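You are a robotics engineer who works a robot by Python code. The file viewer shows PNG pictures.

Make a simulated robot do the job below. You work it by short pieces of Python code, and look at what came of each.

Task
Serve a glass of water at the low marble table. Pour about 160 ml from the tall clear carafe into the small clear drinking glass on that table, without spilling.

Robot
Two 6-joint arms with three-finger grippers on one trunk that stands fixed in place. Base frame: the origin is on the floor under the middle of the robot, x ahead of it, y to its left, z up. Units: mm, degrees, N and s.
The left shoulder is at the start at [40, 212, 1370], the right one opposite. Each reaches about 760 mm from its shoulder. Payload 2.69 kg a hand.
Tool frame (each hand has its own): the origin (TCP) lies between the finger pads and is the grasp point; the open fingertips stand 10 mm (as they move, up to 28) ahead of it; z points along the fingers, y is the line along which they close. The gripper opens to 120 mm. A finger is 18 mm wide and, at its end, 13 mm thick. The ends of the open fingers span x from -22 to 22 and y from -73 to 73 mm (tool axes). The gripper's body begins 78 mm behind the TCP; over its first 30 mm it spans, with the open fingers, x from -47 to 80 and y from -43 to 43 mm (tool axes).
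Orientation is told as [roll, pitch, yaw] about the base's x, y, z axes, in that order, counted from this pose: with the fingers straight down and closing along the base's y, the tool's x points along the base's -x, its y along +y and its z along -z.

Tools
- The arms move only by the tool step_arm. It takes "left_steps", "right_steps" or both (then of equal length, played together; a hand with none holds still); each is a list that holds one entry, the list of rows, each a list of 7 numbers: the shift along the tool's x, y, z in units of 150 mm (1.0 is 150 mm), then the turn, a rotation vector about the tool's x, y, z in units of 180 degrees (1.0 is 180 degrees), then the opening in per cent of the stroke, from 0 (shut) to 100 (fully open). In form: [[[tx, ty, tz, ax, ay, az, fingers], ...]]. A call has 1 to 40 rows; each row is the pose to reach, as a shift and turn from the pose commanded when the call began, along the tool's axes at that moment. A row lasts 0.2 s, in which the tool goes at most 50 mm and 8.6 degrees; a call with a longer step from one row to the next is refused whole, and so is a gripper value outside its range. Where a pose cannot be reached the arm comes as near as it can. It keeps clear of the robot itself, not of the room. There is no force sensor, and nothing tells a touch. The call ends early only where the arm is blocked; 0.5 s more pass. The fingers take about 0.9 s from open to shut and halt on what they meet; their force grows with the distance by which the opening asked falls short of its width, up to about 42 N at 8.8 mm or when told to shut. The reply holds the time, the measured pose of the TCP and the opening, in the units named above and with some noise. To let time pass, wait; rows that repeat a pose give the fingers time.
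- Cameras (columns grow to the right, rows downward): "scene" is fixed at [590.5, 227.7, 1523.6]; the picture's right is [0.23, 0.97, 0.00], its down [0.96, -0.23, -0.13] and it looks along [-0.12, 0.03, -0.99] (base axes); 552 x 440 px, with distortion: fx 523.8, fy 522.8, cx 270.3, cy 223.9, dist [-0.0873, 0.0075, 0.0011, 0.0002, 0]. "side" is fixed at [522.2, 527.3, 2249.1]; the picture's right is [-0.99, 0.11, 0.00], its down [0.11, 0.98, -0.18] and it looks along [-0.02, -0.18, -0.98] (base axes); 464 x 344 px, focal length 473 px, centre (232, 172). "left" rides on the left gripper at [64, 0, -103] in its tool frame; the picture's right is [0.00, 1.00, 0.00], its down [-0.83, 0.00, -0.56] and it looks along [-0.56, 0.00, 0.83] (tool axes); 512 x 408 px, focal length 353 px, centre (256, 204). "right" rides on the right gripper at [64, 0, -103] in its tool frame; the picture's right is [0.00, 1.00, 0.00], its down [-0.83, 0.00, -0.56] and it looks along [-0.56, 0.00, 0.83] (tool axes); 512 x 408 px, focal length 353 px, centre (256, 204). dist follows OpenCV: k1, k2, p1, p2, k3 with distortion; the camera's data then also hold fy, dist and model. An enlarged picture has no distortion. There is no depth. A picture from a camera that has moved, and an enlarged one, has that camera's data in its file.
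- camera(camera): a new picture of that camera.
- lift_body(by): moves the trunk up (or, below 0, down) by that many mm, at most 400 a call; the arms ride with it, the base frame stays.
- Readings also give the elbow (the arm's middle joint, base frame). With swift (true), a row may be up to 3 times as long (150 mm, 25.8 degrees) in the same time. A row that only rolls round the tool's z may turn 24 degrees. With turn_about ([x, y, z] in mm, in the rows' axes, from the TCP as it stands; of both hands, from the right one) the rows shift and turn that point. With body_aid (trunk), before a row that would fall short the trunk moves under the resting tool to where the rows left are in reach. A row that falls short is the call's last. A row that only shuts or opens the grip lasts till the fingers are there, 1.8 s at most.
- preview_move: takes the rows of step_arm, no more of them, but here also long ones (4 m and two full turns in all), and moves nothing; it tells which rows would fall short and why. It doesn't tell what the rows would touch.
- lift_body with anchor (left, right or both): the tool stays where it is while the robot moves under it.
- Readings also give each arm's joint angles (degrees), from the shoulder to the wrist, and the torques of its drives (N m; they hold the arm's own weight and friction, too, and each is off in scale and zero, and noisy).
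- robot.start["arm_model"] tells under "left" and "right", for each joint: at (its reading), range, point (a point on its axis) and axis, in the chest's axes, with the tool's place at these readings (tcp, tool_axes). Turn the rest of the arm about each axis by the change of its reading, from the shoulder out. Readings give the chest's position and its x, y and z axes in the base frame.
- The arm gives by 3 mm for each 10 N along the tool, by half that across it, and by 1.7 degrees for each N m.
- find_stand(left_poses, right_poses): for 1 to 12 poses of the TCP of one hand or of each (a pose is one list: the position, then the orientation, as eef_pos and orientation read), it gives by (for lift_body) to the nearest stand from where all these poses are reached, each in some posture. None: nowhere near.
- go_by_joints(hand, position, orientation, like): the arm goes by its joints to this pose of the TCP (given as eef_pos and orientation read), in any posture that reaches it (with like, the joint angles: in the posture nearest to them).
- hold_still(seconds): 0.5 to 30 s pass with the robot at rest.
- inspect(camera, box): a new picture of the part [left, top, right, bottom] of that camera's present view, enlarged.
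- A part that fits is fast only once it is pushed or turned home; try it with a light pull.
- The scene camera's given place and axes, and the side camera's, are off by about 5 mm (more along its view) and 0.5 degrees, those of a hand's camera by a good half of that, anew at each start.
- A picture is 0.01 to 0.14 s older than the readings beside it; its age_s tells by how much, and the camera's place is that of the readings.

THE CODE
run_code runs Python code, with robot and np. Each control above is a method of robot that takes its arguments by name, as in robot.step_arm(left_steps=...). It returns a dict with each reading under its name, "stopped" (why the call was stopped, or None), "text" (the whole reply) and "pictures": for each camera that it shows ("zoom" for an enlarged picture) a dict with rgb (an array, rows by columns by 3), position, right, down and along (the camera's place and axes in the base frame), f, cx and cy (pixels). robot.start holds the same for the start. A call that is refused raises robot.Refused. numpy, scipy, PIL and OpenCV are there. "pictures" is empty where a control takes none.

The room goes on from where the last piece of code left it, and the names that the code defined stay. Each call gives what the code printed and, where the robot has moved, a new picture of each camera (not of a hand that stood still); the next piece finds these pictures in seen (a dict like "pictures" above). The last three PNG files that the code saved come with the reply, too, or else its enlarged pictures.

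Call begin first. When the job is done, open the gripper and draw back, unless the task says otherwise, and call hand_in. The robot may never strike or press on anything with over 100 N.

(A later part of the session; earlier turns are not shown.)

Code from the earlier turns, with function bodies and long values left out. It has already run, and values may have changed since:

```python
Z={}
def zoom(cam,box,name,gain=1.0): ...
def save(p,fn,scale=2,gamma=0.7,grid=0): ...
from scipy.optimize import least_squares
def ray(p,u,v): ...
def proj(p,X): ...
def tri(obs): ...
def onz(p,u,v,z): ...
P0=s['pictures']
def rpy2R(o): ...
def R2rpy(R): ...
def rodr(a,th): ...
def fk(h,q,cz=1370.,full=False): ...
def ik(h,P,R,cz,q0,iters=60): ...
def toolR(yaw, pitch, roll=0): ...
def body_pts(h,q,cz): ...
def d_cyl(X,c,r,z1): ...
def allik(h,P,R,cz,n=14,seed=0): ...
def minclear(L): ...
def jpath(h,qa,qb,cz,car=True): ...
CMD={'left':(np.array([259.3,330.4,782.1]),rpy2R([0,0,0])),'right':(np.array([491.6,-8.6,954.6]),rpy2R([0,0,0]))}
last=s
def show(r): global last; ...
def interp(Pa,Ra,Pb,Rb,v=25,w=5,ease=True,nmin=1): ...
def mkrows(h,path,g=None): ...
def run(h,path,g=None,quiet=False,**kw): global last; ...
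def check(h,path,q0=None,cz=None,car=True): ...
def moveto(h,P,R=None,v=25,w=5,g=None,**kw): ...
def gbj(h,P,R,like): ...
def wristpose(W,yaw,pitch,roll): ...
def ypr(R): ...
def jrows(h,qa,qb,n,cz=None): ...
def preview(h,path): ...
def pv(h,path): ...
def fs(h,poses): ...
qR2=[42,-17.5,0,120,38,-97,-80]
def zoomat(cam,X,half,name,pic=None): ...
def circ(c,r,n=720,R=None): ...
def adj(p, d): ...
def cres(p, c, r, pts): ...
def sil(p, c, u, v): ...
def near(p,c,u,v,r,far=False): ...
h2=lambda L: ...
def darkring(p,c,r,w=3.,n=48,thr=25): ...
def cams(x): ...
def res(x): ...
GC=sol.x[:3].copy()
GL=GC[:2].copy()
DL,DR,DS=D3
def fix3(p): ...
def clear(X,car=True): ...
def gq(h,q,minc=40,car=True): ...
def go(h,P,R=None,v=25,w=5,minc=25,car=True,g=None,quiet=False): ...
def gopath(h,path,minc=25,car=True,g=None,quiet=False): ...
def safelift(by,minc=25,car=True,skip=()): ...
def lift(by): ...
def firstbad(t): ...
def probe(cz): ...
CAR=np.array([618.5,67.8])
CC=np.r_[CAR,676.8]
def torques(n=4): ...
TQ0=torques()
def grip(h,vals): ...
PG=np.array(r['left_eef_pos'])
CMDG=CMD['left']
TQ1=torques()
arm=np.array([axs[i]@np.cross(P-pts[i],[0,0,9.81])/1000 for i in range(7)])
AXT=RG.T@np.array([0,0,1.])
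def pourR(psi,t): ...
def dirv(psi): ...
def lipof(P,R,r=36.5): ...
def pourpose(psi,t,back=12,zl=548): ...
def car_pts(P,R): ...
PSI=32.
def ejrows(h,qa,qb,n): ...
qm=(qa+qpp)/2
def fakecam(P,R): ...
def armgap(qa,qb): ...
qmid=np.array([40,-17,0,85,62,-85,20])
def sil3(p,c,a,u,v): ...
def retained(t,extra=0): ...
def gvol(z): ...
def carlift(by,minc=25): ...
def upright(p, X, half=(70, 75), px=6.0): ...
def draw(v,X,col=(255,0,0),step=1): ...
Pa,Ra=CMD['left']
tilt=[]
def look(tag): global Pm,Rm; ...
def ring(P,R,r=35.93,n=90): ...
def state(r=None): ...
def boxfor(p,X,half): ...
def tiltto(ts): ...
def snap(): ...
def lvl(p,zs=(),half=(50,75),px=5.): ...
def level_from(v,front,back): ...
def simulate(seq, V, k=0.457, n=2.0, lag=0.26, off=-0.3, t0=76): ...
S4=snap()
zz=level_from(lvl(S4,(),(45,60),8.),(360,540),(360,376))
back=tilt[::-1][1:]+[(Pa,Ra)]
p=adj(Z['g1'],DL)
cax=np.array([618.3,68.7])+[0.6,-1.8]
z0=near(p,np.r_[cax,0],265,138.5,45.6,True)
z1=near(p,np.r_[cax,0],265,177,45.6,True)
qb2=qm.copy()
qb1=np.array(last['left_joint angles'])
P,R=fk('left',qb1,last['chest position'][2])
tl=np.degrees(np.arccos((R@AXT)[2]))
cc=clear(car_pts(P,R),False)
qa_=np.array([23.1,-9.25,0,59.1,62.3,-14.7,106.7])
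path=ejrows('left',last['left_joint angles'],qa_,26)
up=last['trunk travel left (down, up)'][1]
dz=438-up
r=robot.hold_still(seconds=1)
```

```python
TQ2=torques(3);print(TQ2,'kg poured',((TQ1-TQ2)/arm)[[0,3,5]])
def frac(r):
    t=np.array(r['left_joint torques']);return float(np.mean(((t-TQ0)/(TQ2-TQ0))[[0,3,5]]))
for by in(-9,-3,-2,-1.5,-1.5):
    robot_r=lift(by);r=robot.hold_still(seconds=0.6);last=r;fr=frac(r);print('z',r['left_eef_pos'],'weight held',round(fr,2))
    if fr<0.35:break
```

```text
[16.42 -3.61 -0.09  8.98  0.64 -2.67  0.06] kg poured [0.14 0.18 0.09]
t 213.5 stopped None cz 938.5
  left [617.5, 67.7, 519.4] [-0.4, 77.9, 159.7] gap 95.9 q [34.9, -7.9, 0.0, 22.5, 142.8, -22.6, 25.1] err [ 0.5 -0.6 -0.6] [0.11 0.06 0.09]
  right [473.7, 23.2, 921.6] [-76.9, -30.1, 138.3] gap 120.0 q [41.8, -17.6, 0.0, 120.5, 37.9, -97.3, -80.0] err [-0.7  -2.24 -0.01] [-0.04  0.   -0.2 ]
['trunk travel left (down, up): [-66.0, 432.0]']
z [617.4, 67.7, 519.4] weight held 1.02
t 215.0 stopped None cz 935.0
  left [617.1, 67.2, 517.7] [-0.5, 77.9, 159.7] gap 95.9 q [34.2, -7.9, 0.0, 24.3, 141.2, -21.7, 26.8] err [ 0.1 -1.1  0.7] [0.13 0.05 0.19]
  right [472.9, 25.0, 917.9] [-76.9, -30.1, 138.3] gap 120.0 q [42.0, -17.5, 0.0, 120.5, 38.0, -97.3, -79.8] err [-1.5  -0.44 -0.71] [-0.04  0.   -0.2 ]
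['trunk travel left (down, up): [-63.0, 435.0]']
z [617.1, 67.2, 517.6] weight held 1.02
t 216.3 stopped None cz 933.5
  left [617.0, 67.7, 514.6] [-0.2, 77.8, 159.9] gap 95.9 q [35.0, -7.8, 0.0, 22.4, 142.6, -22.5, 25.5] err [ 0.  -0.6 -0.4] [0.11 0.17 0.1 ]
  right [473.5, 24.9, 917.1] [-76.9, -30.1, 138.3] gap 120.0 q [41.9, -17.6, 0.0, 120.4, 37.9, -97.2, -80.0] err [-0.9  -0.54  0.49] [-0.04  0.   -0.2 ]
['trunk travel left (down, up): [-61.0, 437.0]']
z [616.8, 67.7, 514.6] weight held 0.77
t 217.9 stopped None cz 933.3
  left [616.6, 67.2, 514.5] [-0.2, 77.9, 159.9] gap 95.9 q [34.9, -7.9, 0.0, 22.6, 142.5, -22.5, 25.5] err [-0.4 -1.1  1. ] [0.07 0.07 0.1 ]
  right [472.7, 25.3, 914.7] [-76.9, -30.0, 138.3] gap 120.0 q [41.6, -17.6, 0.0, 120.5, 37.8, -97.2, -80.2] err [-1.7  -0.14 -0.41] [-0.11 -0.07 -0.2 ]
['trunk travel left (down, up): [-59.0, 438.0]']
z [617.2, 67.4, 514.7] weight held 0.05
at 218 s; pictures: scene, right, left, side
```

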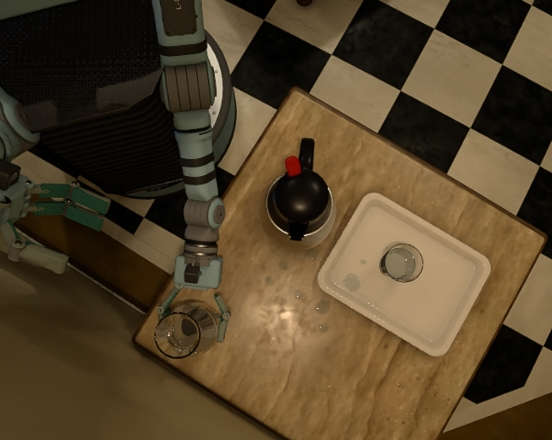

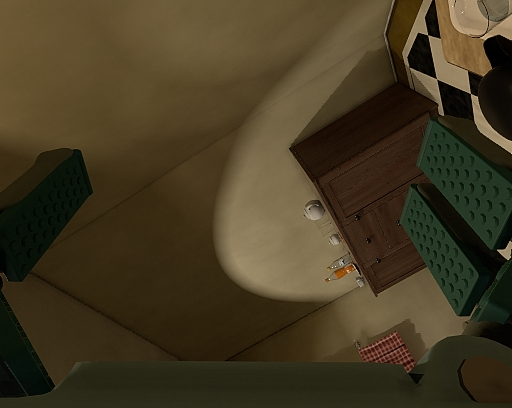

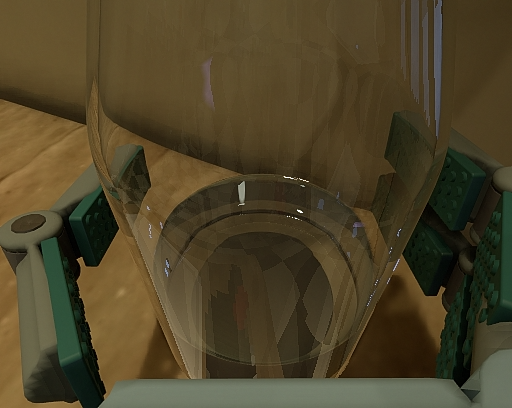

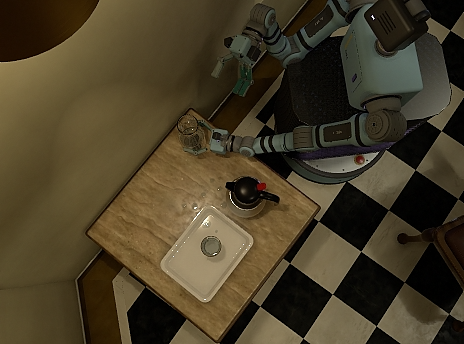

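```python
grip('left',[70,73,76,79,82,85,90,95,100,100,100])
r=robot.hold_still(seconds=1);show(r);print(frac(r))
p=zoom('scene',[110,250,260,380],'sc_d');save(p,'a.png')
p=adj(p,DS);u=darkring(p,CC,36,w=6,thr=12);f=least_squares(lambda x:cres(p,np.r_[x,CC[2]],35.93,u),CAR,loss='soft_l1',f_scale=0.3);print('rim now',f.x)
```

```text
t 221.9 stopped None cz 930.9
  left [617.8, 68.4, 511.4] [0.9, 77.9, 160.8] gap 119.7 q [35.0, -7.6, 0.0, 22.6, 141.2, -22.5, 27.1] err [ 0.8  0.1 -2.1] [-0.15  0.15 -0.08]
  right [472.6, 25.1, 914.8] [-76.9, -30.0, 138.3] gap 120.0 q [42.0, -17.6, 0.0, 120.5, 37.8, -97.4, -79.8] err [-1.8  -0.34 -0.31] [-0.11 -0.07 -0.2 ]
t 222.9 stopped None cz 930.9
  left [617.9, 68.3, 511.6] [0.9, 77.8, 160.7] gap 119.7 q [35.1, -7.7, 0.0, 22.6, 141.1, -22.5, 27.1] err [ 0.9  0.  -1.9] [-0.11  0.24 -0.18]
  right [472.7, 25.1, 914.8] [-77.0, -30.0, 138.3] gap 120.0 q [42.0, -17.6, 0.0, 120.5, 37.8, -97.4, -79.8] err [-1.7  -0.34 -0.31] [-0.05 -0.13 -0.25]
0.013858225332333711
rim now [618.87  65.82]
at 223 s; pictures: scene, left, side, a.png
```

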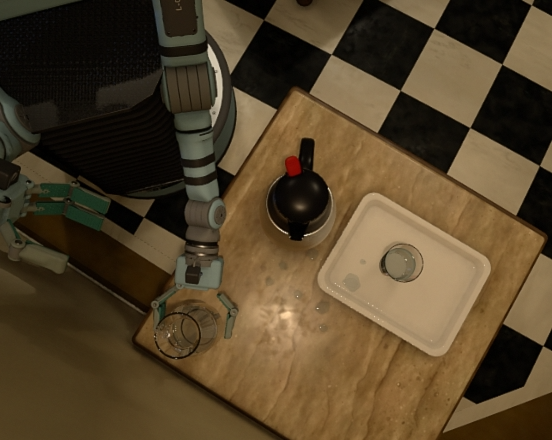

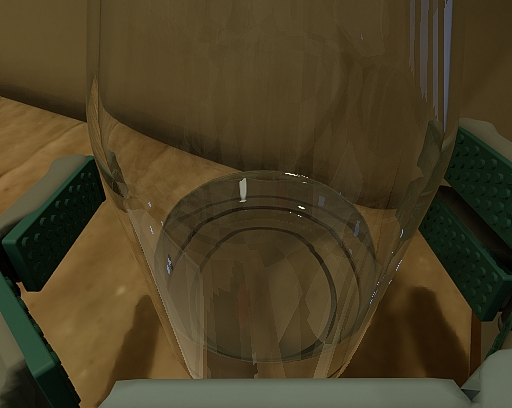

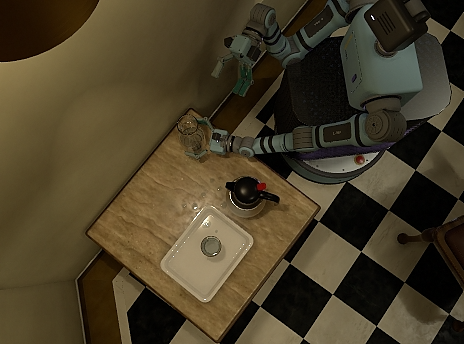

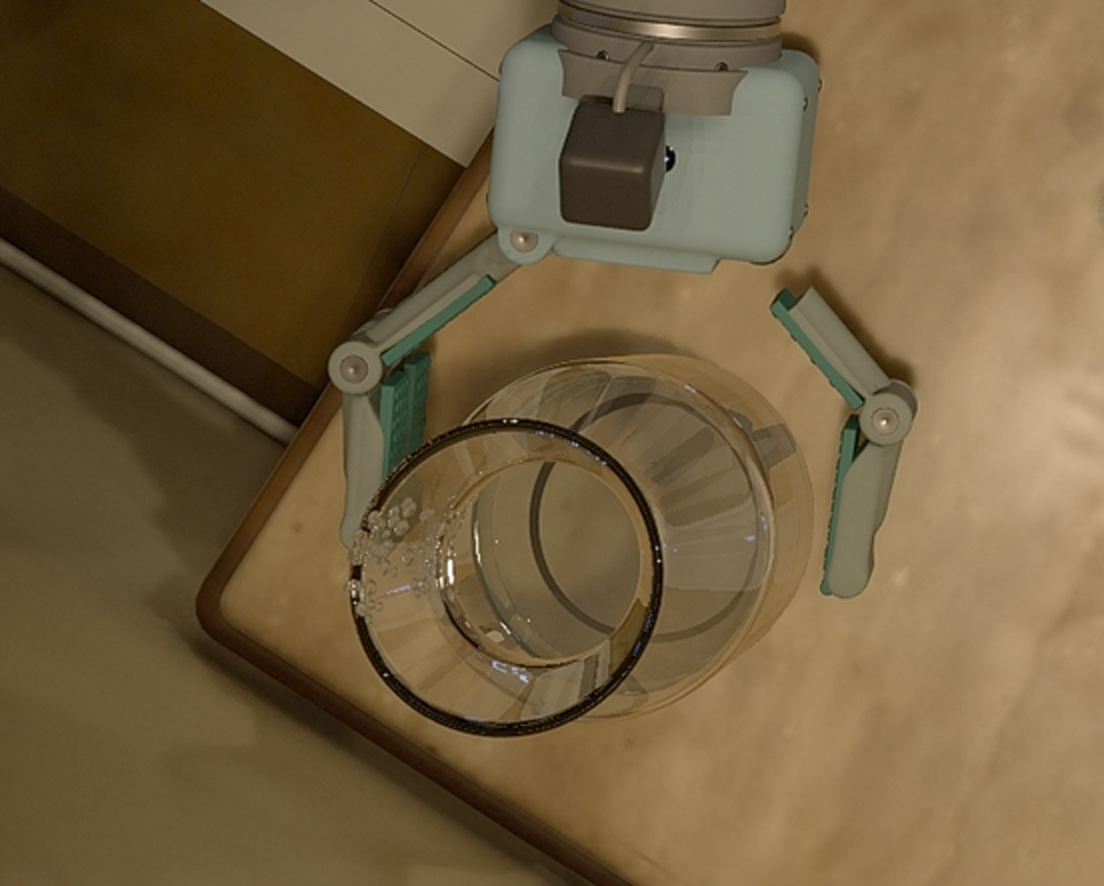

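```python
safelift(70,minc=25,skip=('car',))
safelift(350,minc=25,skip=('car',))
go('left',CMD['left'][0]+[-70,40,70],toolR(-18,14,180))
r=robot.hold_still(seconds=2);show(r)
p=zoom('scene',[110,250,260,380],'sc_e')
p=adj(p,DS);u=darkring(p,CC,36,w=6,thr=12);f=least_squares(lambda x:cres(p,np.r_[x,CC[2]],35.93,u),CAR,loss='soft_l1',f_scale=0.3);print('carafe rim',f.x)
p=adj(zoom('scene',[355,225,445,297],'sc_f'),DS);u=darkring(p,GC,36.2,w=4,thr=12);f=least_squares(lambda x:cres(p,np.r_[x,GC[2]],36.17,u),GL,loss='soft_l1',f_scale=0.3);print('glass rim',f.x,GL)
pe=robot.camera(camera='scene')['pictures']['scene']
save(np.hstack([P0['scene']['rgb'],pe['rgb']]),'a.png',scale=1.5)
save(zoom('side',[130,110,290,310],'sd_end'),'b.png')
```

```text
left {'wall': 56, 'table': 57, 'kettle': 43, 'glass': 268, 'car': -2}
right {'wall': 65, 'table': 369, 'kettle': 262, 'glass': 518, 'car': 210}
t 224.3 stopped None cz 1003.2
  left [618.0, 68.4, 583.4] [0.8, 77.8, 160.9] gap 119.7 q [35.8, -7.6, 0.0, 20.5, 143.2, -23.5, 25.1] err [ 1.   0.1 -0.1] [-0.09  0.24  0.12]
  right [473.3, 24.4, 985.4] [-76.9, -30.0, 138.3] gap 120.0 q [41.8, -17.6, 0.0, 120.5, 37.9, -97.2, -80.0] err [-1.1  -1.04  0.29] [-0.11 -0.07 -0.2 ]
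['trunk travel left (down, up): [-129.0, 368.0]']
left {'wall': 58, 'table': 126, 'kettle': 55, 'glass': 272, 'car': -2}
right {'wall': 65, 'table': 424, 'kettle': 309, 'glass': 563, 'car': 269}
t 229.1 stopped None cz 1351.6
  left [616.8, 68.0, 932.3] [0.8, 77.8, 160.9] gap 119.7 q [35.3, -7.7, 0.0, 21.8, 142.0, -22.9, 26.2] err [-0.2 -0.3 -1.2] [-0.09  0.24  0.12]
  right [472.7, 25.0, 1335.7] [-76.9, -30.0, 138.3] gap 120.0 q [41.9, -17.6, 0.0, 120.4, 37.8, -97.3, -80.0] err [-1.7  -0.44  0.59] [-0.11 -0.07 -0.2 ]
['trunk travel left (down, up): [-479.0, 18.0]']
check n 7 maxerr 0.1 max dq [ 6.36  0.31  0.   14.32 30.7   4.06 31.36] qend [  7.05  -6.65   0.    87.28  36.81 -25.38 135.07] min|q6| 14.9 {'wall': 61, 'table': 480, 'kettle': 262, 'glass': 479, 'car': 240}
t 230.9 stopped None cz 1351.5
  left [548.0, 107.7, 1003.0] [0.0, 75.9, 162.1] gap 119.7 q [7.1, -6.7, 0.0, 87.2, 36.4, -25.5, 135.3] err [ 1.  -0.6 -0.5] [0.03 0.1  0.1 ]
  right [472.4, 24.7, 1336.0] [-76.9, -30.0, 138.3] gap 120.0 q [42.1, -17.6, 0.0, 120.4, 37.8, -97.3, -79.9] err [-2.   -0.74  0.89] [-0.11 -0.07 -0.2 ]
t 232.9 stopped None cz 1351.5
  left [548.1, 107.5, 1003.3] [0.0, 76.0, 161.9] gap 119.7 q [7.1, -6.7, 0.0, 87.2, 36.6, -25.4, 135.1] err [ 1.1 -0.8 -0.2] [-0.  -0.  -0.1]
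  right [472.3, 24.7, 1336.2] [-76.9, -30.0, 138.3] gap 120.0 q [42.1, -17.6, 0.0, 120.4, 37.8, -97.4, -79.8] err [-2.1  -0.74  1.09] [-0.11 -0.07 -0.2 ]
carafe rim [618.95  65.85]
glass rim [591.15 480.33] [591.01 480.41]
at 233 s; pictures: scene, right, left, side, a.png, b.png
```

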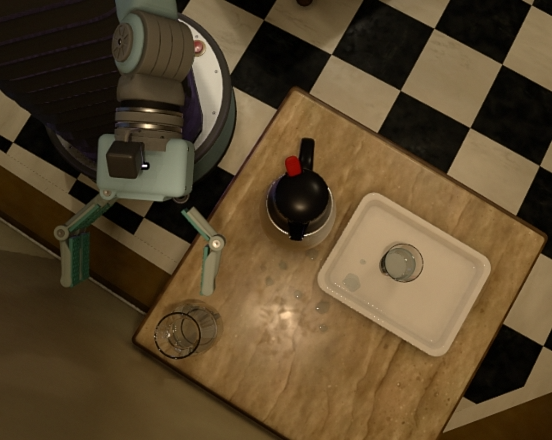

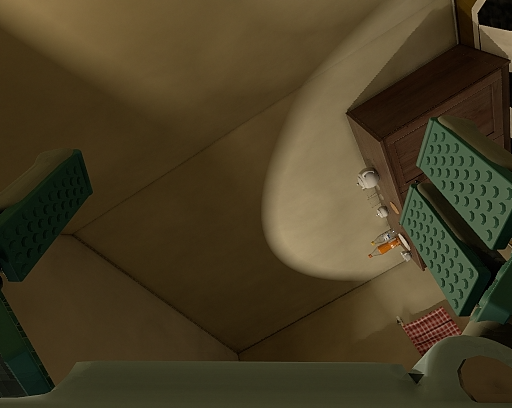

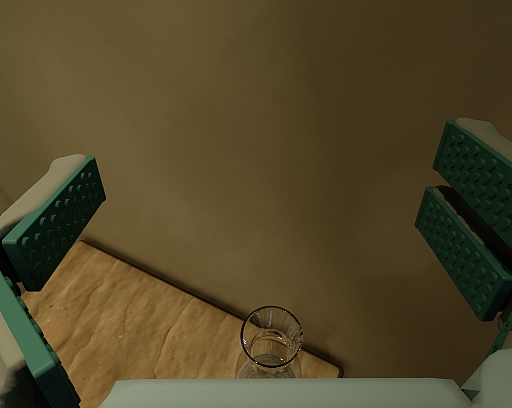

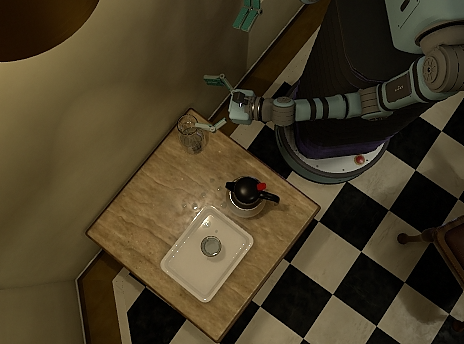

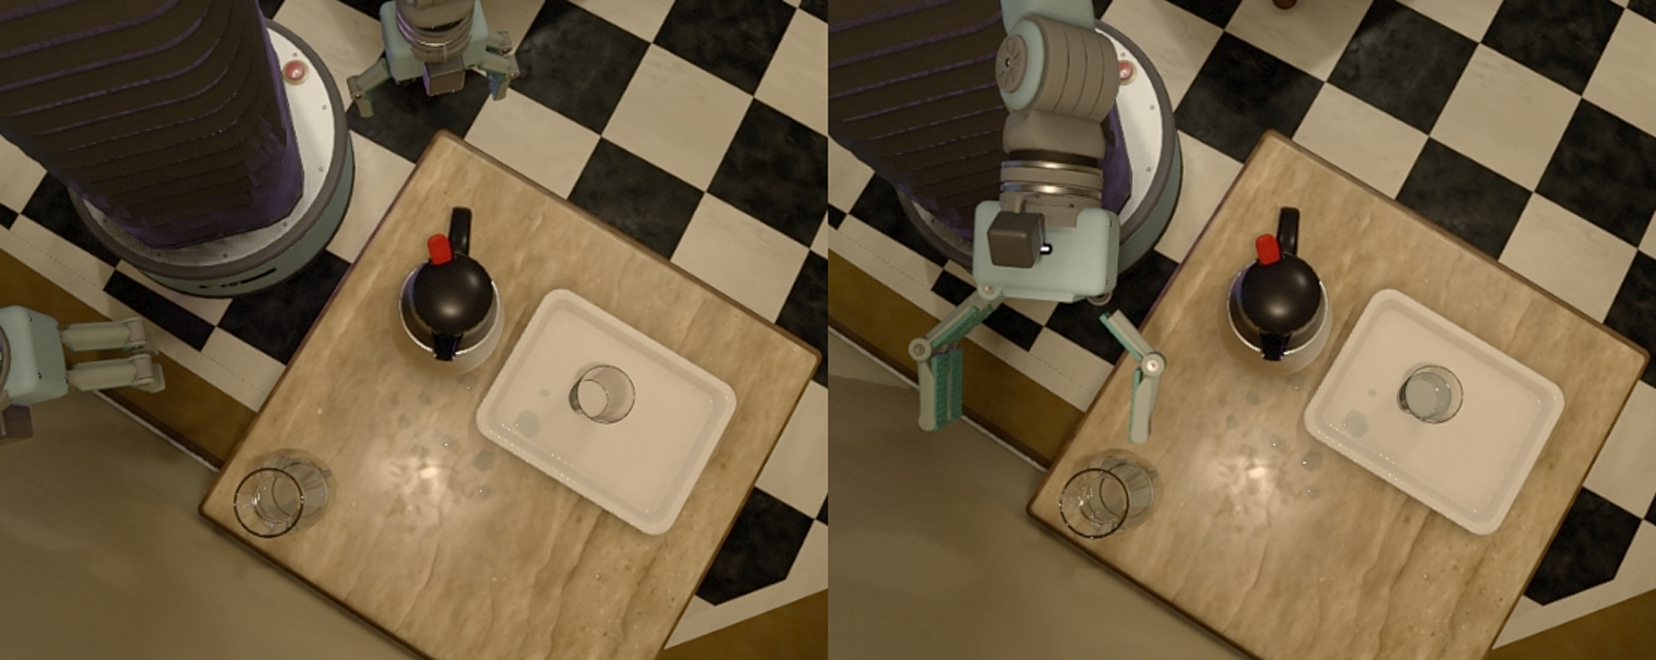

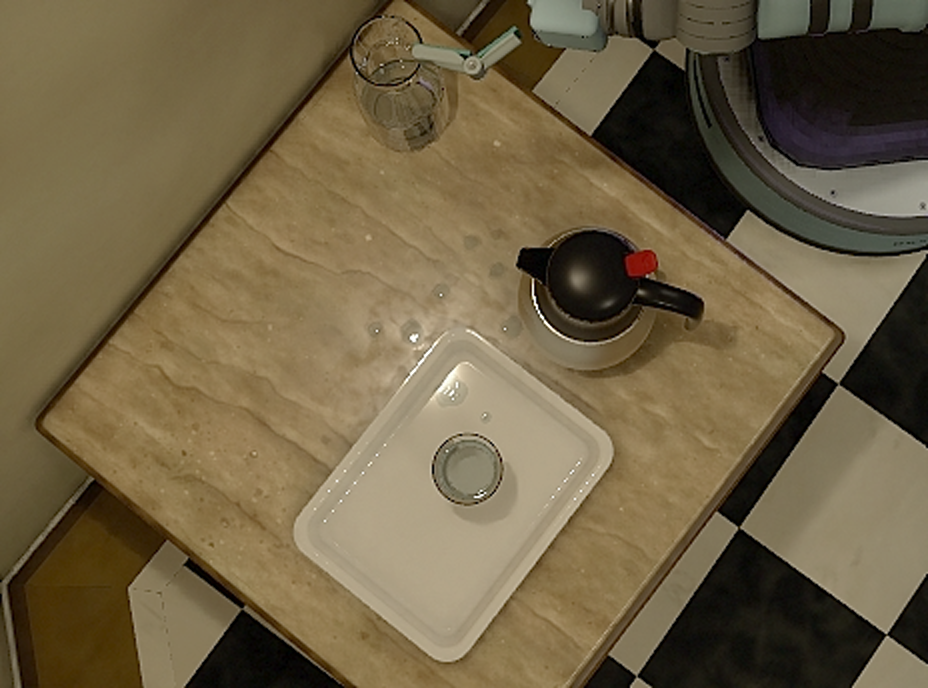

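Request:
hand_in()

```text
Handed in.
```

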